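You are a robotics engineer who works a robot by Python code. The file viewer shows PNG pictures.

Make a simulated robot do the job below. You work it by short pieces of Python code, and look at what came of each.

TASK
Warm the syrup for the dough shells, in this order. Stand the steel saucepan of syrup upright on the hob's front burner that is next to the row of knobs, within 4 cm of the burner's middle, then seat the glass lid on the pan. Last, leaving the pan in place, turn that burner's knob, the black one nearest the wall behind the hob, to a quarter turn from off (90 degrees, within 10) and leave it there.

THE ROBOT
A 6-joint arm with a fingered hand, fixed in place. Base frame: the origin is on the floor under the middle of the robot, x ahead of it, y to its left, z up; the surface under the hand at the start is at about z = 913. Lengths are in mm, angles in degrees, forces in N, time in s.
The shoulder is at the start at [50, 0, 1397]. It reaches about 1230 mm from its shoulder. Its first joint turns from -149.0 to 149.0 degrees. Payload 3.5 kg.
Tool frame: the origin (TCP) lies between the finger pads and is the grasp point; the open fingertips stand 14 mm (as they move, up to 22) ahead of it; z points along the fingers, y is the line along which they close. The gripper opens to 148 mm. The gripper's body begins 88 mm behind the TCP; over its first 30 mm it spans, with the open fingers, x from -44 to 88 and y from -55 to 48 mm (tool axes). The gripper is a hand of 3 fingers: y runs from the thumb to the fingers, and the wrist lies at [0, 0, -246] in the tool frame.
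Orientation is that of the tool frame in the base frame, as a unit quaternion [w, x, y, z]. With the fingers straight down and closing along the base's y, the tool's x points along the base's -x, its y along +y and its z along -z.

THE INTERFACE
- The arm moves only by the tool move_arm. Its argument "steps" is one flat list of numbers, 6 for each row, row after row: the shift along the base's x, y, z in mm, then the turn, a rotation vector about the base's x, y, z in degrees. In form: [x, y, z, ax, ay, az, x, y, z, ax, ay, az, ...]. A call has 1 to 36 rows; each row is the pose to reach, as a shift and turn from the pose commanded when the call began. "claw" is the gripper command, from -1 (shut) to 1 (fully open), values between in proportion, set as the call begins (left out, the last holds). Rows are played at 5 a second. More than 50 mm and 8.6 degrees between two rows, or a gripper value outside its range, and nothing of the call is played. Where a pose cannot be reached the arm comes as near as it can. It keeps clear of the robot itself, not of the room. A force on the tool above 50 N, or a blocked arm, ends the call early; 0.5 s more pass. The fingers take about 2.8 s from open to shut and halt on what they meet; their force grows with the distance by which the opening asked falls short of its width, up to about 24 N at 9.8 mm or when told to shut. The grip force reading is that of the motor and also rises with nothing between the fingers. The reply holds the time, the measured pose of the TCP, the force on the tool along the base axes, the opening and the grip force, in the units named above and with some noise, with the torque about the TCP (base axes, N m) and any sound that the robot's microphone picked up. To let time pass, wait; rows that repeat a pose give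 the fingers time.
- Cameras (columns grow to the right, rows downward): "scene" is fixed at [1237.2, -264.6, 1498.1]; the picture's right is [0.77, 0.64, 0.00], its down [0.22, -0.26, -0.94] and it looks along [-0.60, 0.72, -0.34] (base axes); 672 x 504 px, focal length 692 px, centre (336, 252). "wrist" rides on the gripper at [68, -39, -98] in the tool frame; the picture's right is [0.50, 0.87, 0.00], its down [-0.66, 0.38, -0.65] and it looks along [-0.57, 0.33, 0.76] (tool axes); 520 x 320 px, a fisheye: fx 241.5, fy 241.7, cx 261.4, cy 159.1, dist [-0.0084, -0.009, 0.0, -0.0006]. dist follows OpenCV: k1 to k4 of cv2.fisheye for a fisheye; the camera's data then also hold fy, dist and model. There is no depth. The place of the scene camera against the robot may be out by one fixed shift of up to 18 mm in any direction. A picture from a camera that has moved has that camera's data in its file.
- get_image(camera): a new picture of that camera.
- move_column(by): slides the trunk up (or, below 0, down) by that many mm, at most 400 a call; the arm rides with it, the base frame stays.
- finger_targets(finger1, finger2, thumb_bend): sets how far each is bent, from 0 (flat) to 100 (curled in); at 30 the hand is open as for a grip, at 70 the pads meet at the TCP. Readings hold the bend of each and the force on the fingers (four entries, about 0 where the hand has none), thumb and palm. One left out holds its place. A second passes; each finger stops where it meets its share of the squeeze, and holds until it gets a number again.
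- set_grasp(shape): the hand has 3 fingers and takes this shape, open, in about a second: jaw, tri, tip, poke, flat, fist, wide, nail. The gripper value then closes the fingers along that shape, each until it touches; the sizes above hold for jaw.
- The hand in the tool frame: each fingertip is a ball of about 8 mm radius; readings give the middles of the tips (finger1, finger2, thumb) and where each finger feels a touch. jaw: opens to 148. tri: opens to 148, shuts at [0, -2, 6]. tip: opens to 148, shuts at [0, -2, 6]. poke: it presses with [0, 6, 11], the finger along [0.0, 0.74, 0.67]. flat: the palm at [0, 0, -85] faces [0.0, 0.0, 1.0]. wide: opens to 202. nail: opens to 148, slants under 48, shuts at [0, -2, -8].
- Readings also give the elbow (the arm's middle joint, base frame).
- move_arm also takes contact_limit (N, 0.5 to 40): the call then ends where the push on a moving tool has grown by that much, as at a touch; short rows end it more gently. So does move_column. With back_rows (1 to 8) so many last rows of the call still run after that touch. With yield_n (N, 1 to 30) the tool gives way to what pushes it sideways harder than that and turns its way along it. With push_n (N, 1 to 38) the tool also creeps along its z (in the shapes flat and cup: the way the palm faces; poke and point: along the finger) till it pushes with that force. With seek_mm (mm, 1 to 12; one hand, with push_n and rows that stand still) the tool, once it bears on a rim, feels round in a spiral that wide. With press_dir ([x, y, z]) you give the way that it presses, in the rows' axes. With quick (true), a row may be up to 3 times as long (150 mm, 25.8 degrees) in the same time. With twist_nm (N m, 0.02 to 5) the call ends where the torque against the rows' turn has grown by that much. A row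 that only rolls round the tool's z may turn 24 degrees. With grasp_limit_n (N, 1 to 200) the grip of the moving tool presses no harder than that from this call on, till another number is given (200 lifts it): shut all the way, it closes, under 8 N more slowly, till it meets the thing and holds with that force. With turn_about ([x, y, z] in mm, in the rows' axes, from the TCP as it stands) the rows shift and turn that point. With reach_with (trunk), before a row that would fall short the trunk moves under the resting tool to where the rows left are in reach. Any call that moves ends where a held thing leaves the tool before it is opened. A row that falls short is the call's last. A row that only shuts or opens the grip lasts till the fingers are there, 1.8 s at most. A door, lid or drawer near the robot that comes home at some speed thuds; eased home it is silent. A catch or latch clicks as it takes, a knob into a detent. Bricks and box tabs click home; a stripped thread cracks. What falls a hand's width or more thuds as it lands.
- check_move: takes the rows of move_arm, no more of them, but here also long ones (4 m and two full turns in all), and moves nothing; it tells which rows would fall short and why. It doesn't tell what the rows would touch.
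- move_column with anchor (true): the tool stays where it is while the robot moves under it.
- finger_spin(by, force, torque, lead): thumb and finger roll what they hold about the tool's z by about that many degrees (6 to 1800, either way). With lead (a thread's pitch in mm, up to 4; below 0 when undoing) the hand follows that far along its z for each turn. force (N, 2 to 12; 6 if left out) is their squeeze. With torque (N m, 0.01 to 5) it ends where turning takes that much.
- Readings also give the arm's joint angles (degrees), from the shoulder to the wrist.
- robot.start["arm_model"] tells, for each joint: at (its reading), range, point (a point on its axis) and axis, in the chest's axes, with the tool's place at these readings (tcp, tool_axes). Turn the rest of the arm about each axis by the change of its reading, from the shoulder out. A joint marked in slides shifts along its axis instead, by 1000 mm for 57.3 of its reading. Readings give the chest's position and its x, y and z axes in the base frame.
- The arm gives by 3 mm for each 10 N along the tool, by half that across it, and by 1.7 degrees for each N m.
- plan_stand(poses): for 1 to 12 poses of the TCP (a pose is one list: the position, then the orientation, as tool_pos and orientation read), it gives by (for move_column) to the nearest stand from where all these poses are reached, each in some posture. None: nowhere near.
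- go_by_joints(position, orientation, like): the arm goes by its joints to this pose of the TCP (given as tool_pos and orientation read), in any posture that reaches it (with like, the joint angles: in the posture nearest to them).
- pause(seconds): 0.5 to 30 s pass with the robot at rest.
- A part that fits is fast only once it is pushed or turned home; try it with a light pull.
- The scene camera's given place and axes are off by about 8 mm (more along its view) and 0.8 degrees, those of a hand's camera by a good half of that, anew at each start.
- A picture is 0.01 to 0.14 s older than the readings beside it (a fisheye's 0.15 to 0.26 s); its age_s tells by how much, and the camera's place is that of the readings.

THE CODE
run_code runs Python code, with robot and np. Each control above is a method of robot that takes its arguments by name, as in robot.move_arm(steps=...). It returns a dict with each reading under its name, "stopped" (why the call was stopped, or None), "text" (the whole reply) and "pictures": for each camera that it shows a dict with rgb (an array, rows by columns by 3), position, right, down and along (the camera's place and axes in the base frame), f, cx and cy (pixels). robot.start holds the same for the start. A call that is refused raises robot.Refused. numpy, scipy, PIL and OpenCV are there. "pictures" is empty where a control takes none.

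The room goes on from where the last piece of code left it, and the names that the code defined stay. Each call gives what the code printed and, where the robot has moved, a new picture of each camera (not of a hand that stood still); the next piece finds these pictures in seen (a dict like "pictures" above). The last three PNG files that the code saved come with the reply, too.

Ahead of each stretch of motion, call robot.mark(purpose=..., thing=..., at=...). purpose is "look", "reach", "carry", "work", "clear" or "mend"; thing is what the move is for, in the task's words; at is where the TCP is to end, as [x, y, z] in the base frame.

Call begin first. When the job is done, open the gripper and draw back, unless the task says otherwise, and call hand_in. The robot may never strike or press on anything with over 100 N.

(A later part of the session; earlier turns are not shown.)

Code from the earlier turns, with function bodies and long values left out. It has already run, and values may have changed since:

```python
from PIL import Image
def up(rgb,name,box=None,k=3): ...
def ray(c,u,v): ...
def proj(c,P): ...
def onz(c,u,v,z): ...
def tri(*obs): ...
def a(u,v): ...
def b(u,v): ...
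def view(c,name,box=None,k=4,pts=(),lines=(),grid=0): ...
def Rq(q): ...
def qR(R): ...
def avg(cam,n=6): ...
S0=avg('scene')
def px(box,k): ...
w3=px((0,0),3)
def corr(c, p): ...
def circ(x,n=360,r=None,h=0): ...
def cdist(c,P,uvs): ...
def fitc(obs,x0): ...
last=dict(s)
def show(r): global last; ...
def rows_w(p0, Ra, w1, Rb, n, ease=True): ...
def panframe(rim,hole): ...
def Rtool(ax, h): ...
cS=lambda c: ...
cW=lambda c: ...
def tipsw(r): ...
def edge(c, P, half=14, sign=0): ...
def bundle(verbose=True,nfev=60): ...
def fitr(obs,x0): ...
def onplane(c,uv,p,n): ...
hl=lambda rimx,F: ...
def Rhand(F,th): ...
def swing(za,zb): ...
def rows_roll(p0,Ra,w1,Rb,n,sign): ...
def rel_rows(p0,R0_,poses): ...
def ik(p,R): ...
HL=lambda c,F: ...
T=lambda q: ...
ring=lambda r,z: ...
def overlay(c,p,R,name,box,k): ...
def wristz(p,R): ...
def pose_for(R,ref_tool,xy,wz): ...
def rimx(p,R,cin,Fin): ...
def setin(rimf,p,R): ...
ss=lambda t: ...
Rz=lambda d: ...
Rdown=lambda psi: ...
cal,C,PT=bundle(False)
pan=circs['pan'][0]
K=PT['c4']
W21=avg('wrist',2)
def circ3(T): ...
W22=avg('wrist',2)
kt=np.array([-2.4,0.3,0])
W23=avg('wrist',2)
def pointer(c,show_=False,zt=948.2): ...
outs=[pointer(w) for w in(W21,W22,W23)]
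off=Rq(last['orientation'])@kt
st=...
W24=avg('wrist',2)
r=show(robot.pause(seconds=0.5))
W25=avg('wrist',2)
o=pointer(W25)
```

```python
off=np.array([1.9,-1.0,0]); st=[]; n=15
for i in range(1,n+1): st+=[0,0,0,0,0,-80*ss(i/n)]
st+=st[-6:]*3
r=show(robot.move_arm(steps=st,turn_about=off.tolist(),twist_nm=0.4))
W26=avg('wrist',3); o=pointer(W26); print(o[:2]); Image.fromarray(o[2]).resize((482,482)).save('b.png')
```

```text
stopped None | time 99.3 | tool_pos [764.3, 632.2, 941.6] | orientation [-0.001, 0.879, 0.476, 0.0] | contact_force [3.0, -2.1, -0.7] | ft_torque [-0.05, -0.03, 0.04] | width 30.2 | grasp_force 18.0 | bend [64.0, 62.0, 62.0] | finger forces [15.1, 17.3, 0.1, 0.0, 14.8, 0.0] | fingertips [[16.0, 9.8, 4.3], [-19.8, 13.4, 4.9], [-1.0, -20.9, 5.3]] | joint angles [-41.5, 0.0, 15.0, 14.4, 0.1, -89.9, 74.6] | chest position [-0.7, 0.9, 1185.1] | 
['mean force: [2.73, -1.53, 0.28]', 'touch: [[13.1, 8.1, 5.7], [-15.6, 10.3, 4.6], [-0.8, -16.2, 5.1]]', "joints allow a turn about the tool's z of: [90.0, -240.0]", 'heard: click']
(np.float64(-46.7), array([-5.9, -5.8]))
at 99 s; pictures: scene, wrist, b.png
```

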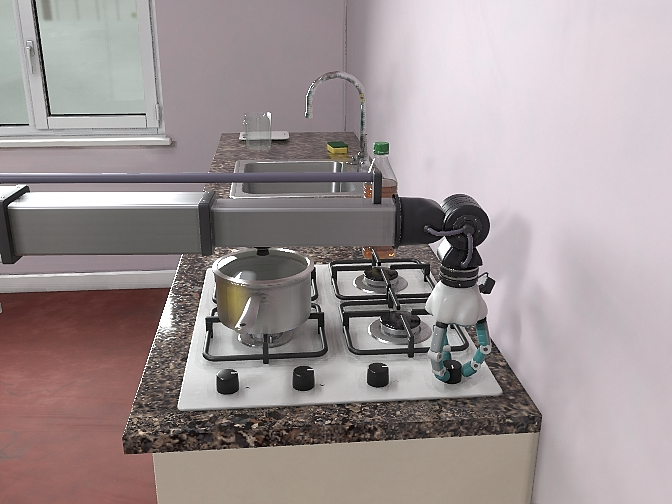

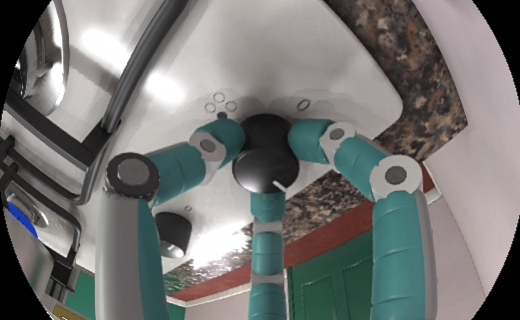

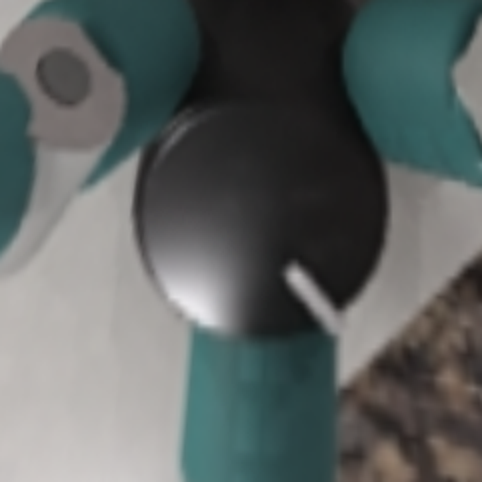

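```python
def pointer2(c,guess,zt=948.2):
    from scipy.ndimage import map_coordinates as mc, label, grey_opening
    c=cW(c); n=241; xs=np.linspace(-30,30,n); X,Y=np.meshgrid(xs,-xs)
    q=proj(c,np.stack([K[0]+X.ravel(),K[1]+Y.ravel(),np.full(n*n,zt)],1))
    img=np.stack([mc(c['rgb'][...,k].astype(float),q[:,::-1].T,order=1) for k in range(3)],1).reshape(n,n,3); g=img.min(2)
    th=g-grey_opening(g,size=(17,17)); m=(th>55)&(np.hypot(X-guess[0],Y-guess[1])<5)
    pts=np.c_[X[m],Y[m]]; ce=pts.mean(0); u=np.linalg.svd(pts-ce)[2][0]; u*=np.sign(u@ce)
    return np.degrees(np.arctan2(u[1],u[0])).round(1),ce.round(1)
print(pointer2(W22,(10,7)),pointer2(W25,(10.5,5.5)),pointer2(W26,(8.6,-6)))
view(cW(W26),'b.png',(200,100,340,220),7,grid=20)
view(cW(W25),'a.png',(200,100,340,220),7,grid=20)
```

```text
(np.float64(41.3), array([9.8, 6.6])) (np.float64(31.0), array([10.2,  5.4])) (np.float64(-51.9), array([ 8.6, -6.6]))
at 99 s; pictures: b.png, a.png
```

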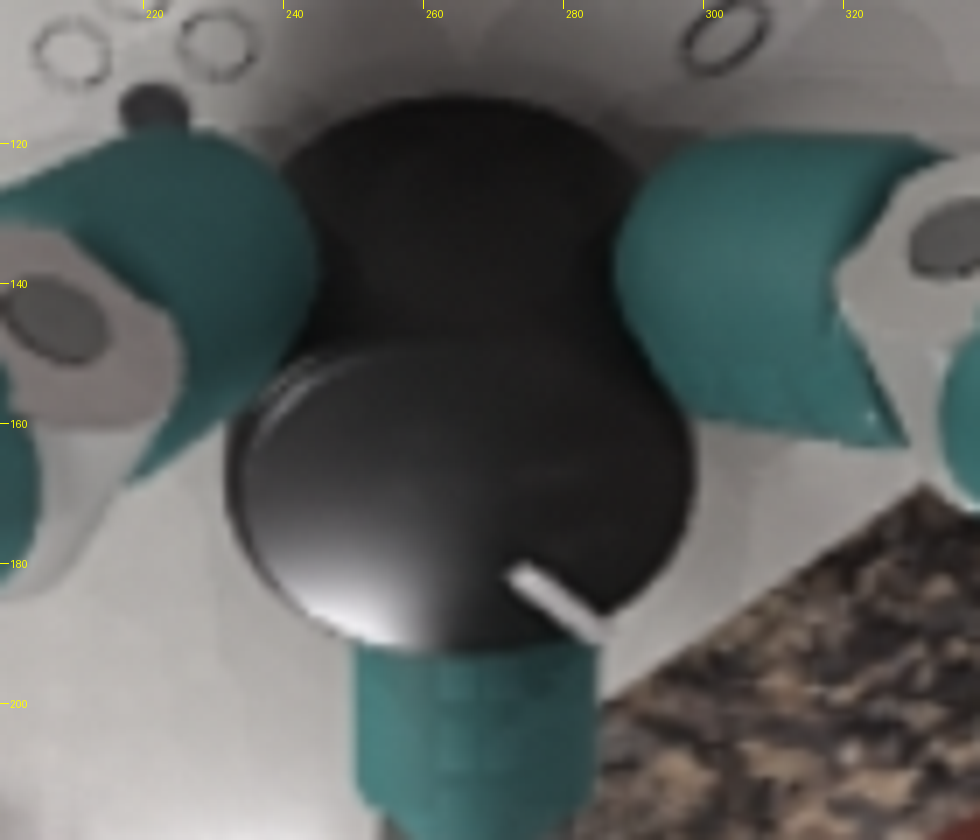

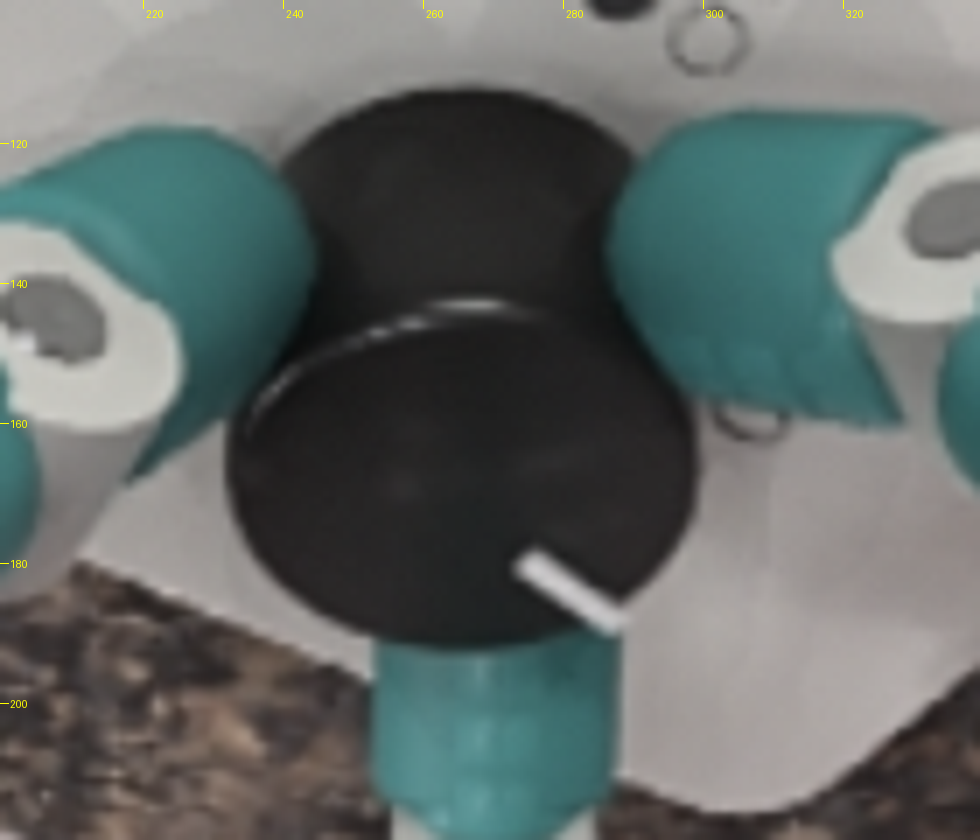

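```python
robot.mark(purpose='clear',thing='black knob nearest the wall',at=[680.,555.,1160.])
r=show(robot.move_arm(steps=[0]*6,claw=-0.2,grasp_limit_n=200))
if max(r['finger forces'])<1:
    r=show(robot.move_column(by=215))
W27=avg('wrist',3); S27=avg('scene',3)
view(cW(W27),'b.png',None,3,grid=20)
view(cS(S27),'a.png',(190,220,520,420),5,lines=[circ(pan)],grid=10)
```

```text
stopped None | time 101.1 | tool_pos [762.1, 632.9, 941.2] | orientation [-0.002, 0.878, 0.478, 0.0] | contact_force [0.1, -0.5, 0.0] | ft_torque [0.05, -0.01, -0.02] | width 80.1 | grasp_force 0.1 | bend [49.0, 48.0, 48.0] | finger forces [0.0, 0.1, 0.1, 0.0, 0.1, 0.1] | fingertips [[40.6, 24.0, 5.5], [-41.6, 24.0, 4.6], [-0.6, -48.5, 5.7]] | joint angles [-41.6, 0.0, 15.0, 14.4, 0.2, -89.9, 74.5] | chest position [1.3, 1.6, 1187.4] | 
['mean force: [1.04, -0.51, -0.58]', "joints allow a turn about the tool's z of: [90.0, -240.0]"]
stopped None | time 104.0 | tool_pos [763.3, 634.4, 1155.5] | orientation [-0.002, 0.878, 0.478, 0.0] | contact_force [-0.1, -0.6, 0.3] | ft_torque [0.0, -0.01, 0.01] | width 80.5 | grasp_force 0.0 | bend [49.0, 48.0, 48.0] | finger forces [0.0, 0.0, 0.1, 0.0, 0.0, 0.0] | fingertips [[40.6, 24.0, 5.5], [-41.6, 24.0, 4.6], [-0.6, -48.5, 5.7]] | joint angles [-41.6, 0.0, 15.0, 14.4, 0.2, -89.9, 74.5] | chest position [-1.2, 0.6, 1400.3] | 
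[]
at 104 s; pictures: scene, wrist, b.png, a.png
```

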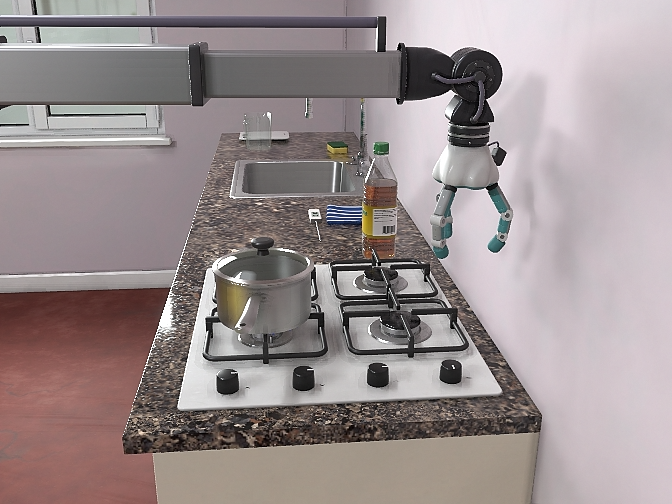

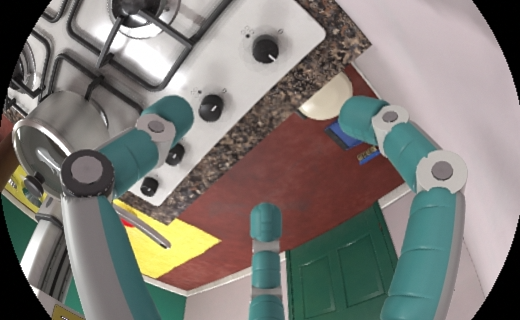

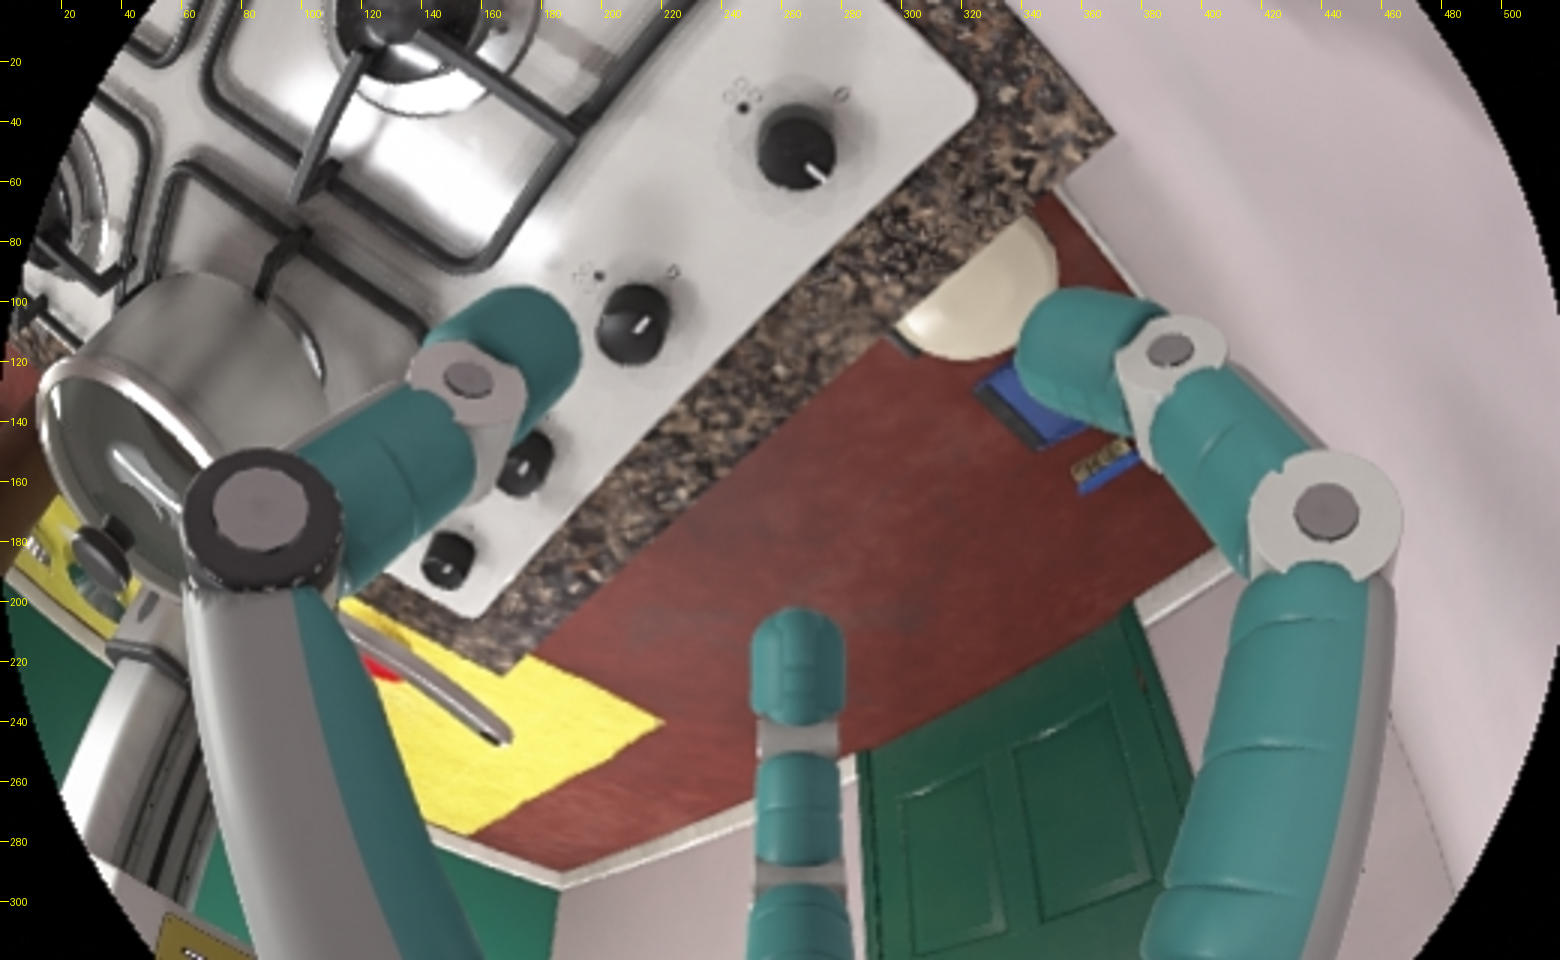

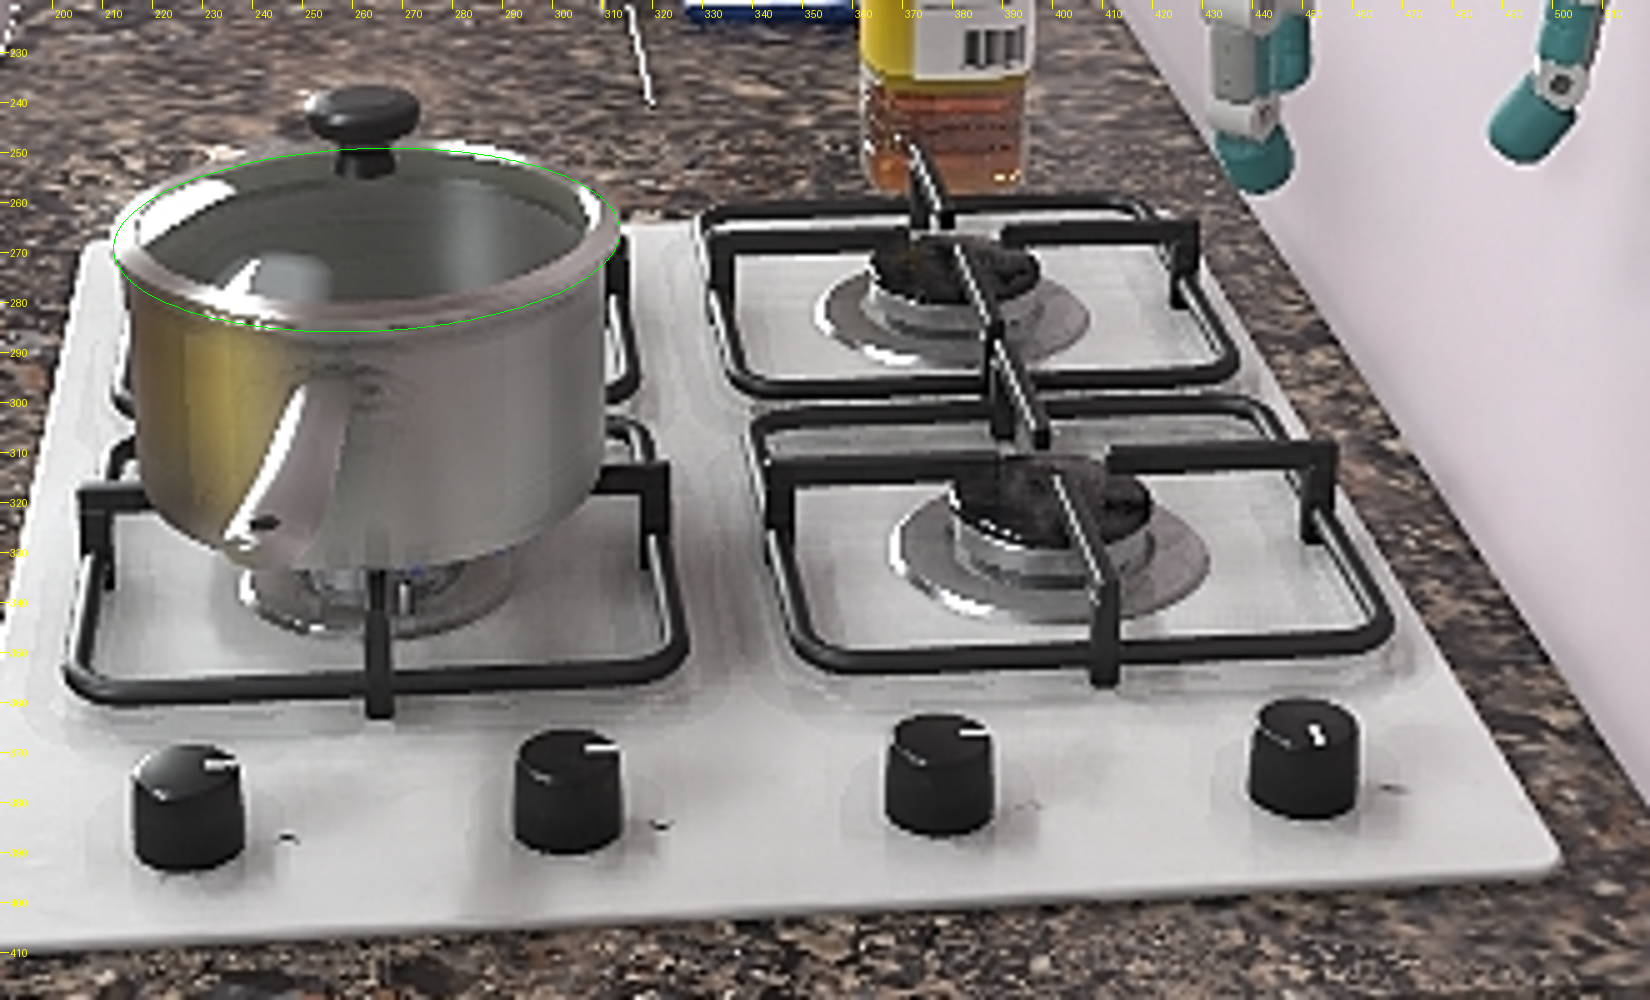

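```python
ci=onz(cW(W27),*w3(807,165),948.2); co=onz(cW(W27),*w3(826,182),948.2); print('pointer',np.degrees(np.arctan2(*(co-ci)[1::-1])), pointer2(W27,((ci+co)/2-K)[:2]))
st=[]
for i in range(1,7): st+=[-83*ss(i/6),-79*ss(i/6),0,0,0,0]
r=show(robot.move_arm(steps=st,claw=0.46))
W28=avg('wrist',3); S28=avg('scene',3)
bA=(PT['gAfo']+PT['gAro']+PT['gAfi']+PT['gAri'])/4; print('pan off burner',np.linalg.norm((pan[:3]-bA)[:2]))
view(cS(S28),'a.png',(190,220,520,420),5,lines=[circ(pan)],grid=10)
dif=np.abs(S28['rgb'].astype(int)-S0['rgb']).max(2); Image.fromarray(np.clip(dif*4,0,255).astype(np.uint8)).resize((1344,1008)).save('c.png')
```

```text
pointer -46.30505768272042 (np.float64(-43.7), array([10.4, -5.8]))
stopped None | time 105.8 | tool_pos [680.2, 554.9, 1156.4] | orientation [-0.002, 0.878, 0.478, 0.0] | contact_force [-0.3, -0.1, -0.2] | ft_torque [-0.03, -0.01, 0.01] | width 147.0 | grasp_force 0.0 | bend [30.0, 30.0, 30.0] | finger forces [0.0, 0.1, 0.1, 0.0, 0.0, 0.1] | fingertips [[70.9, 41.1, 5.4], [-71.3, 41.7, 6.5], [-0.7, -81.7, 6.3]] | joint angles [-41.3, 0.0, 11.8, 11.1, 0.2, -89.9, 74.2] | chest position [1.4, -0.6, 1401.9] | 
["joints allow a turn about the tool's z of: [90.0, -240.0]"]
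pan off burner 1.7857049616548804
at 106 s; pictures: scene, wrist, a.png, c.png
```

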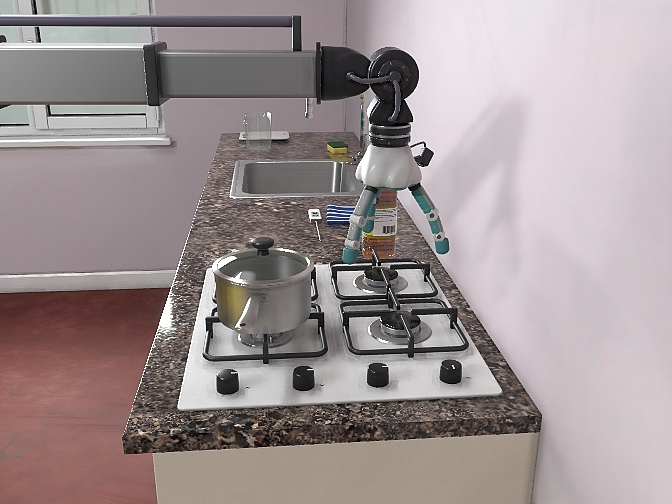

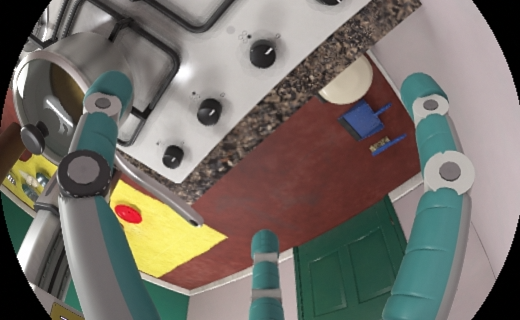

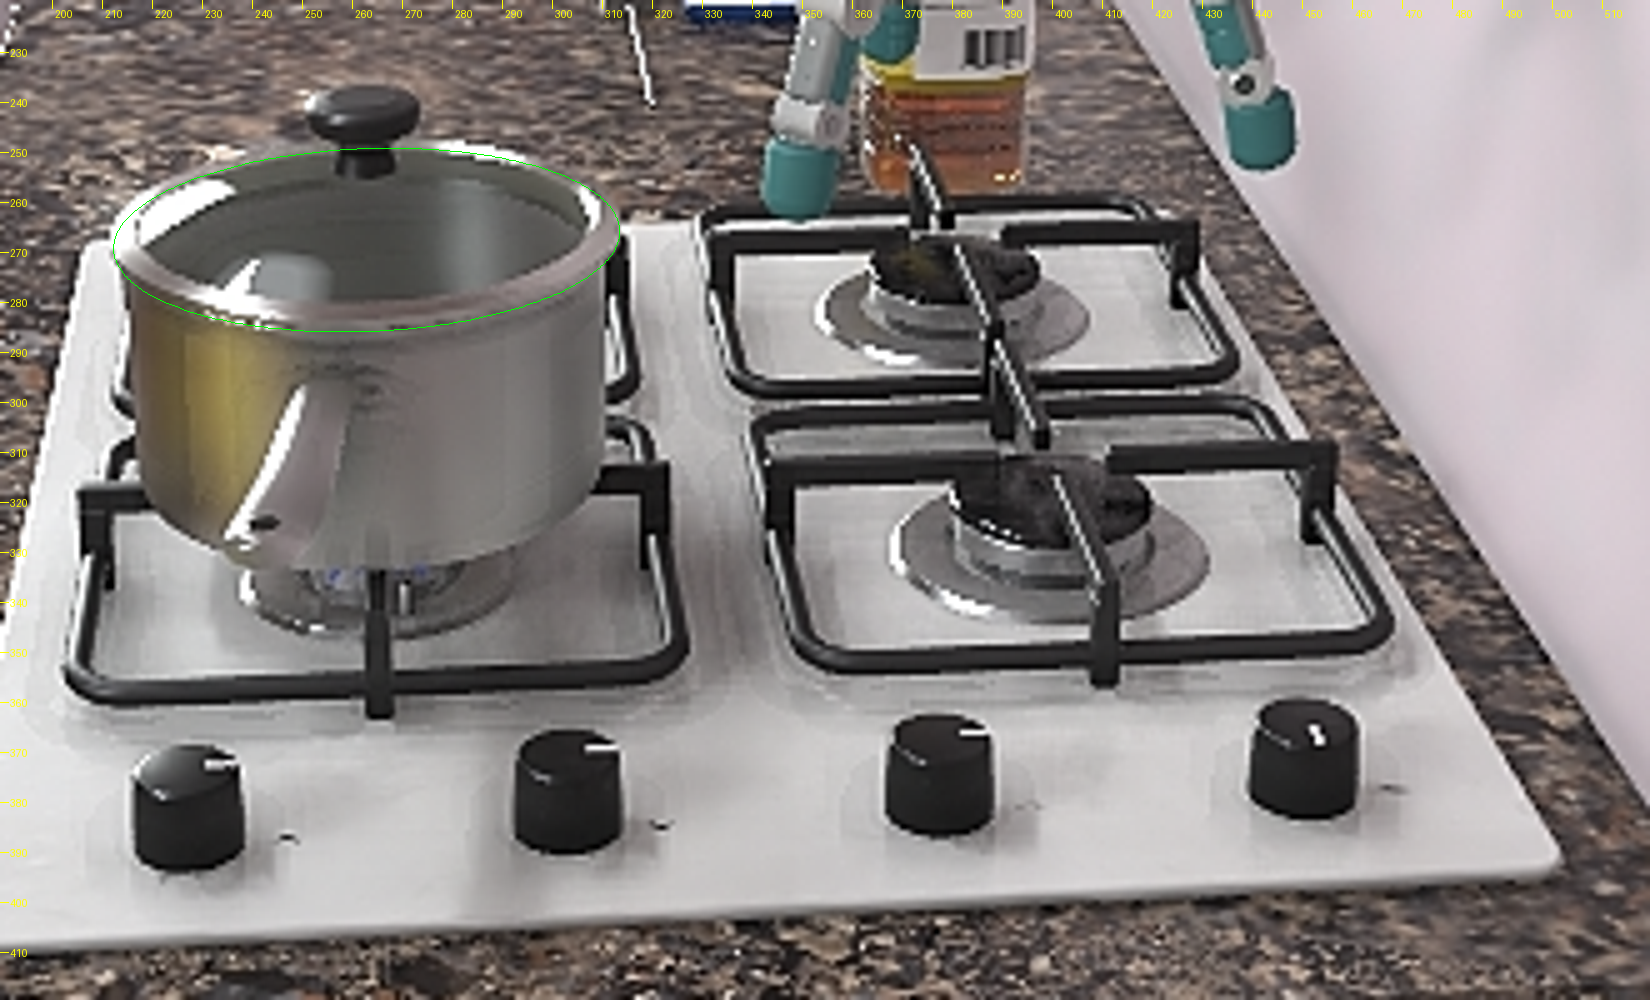

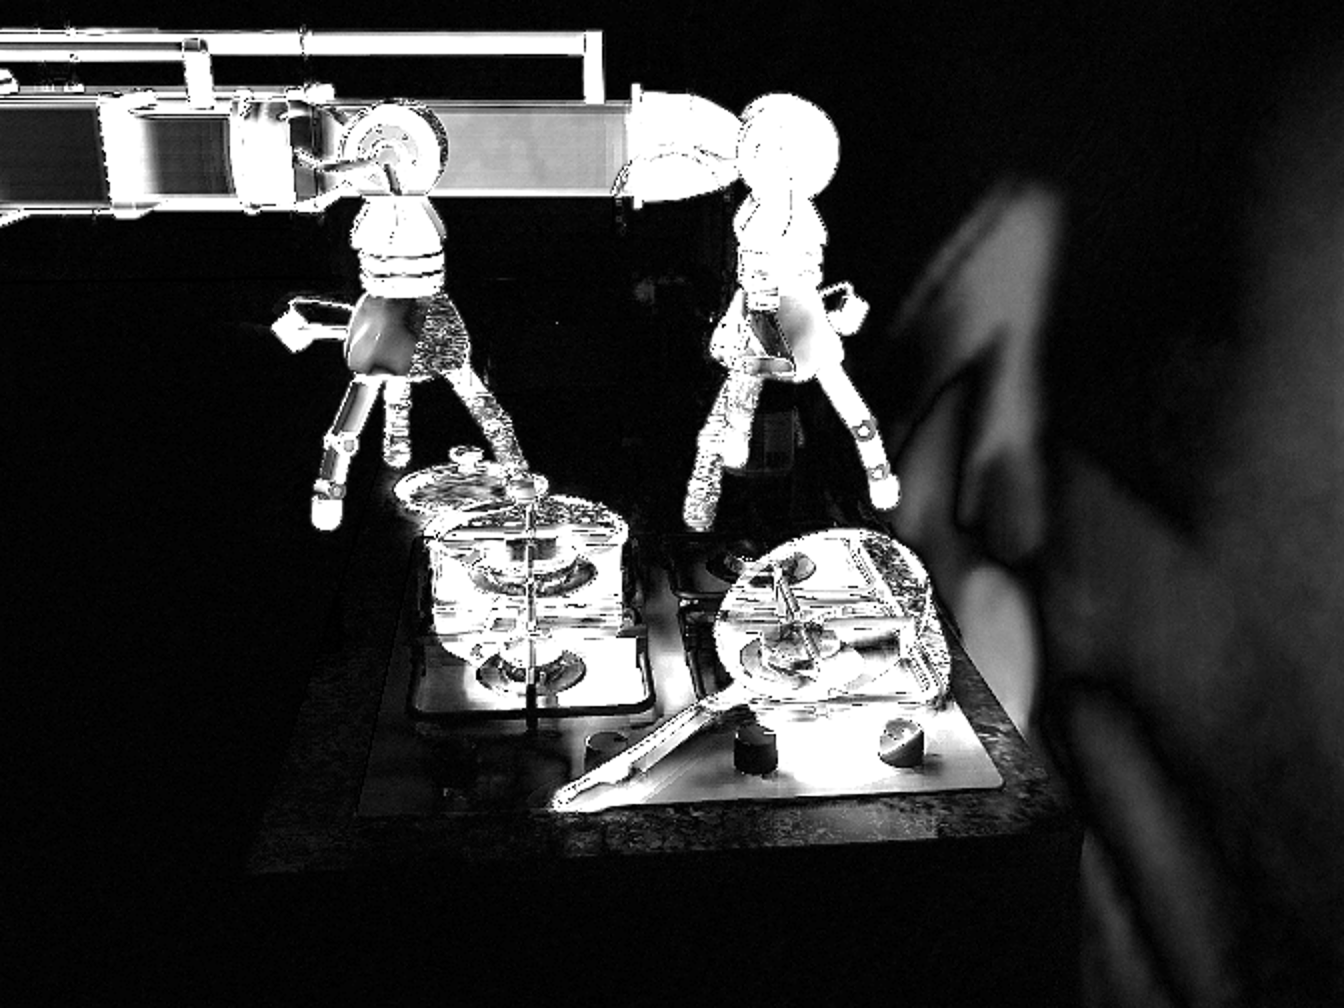

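Request:
hand_in()

```text
Handed in.
```

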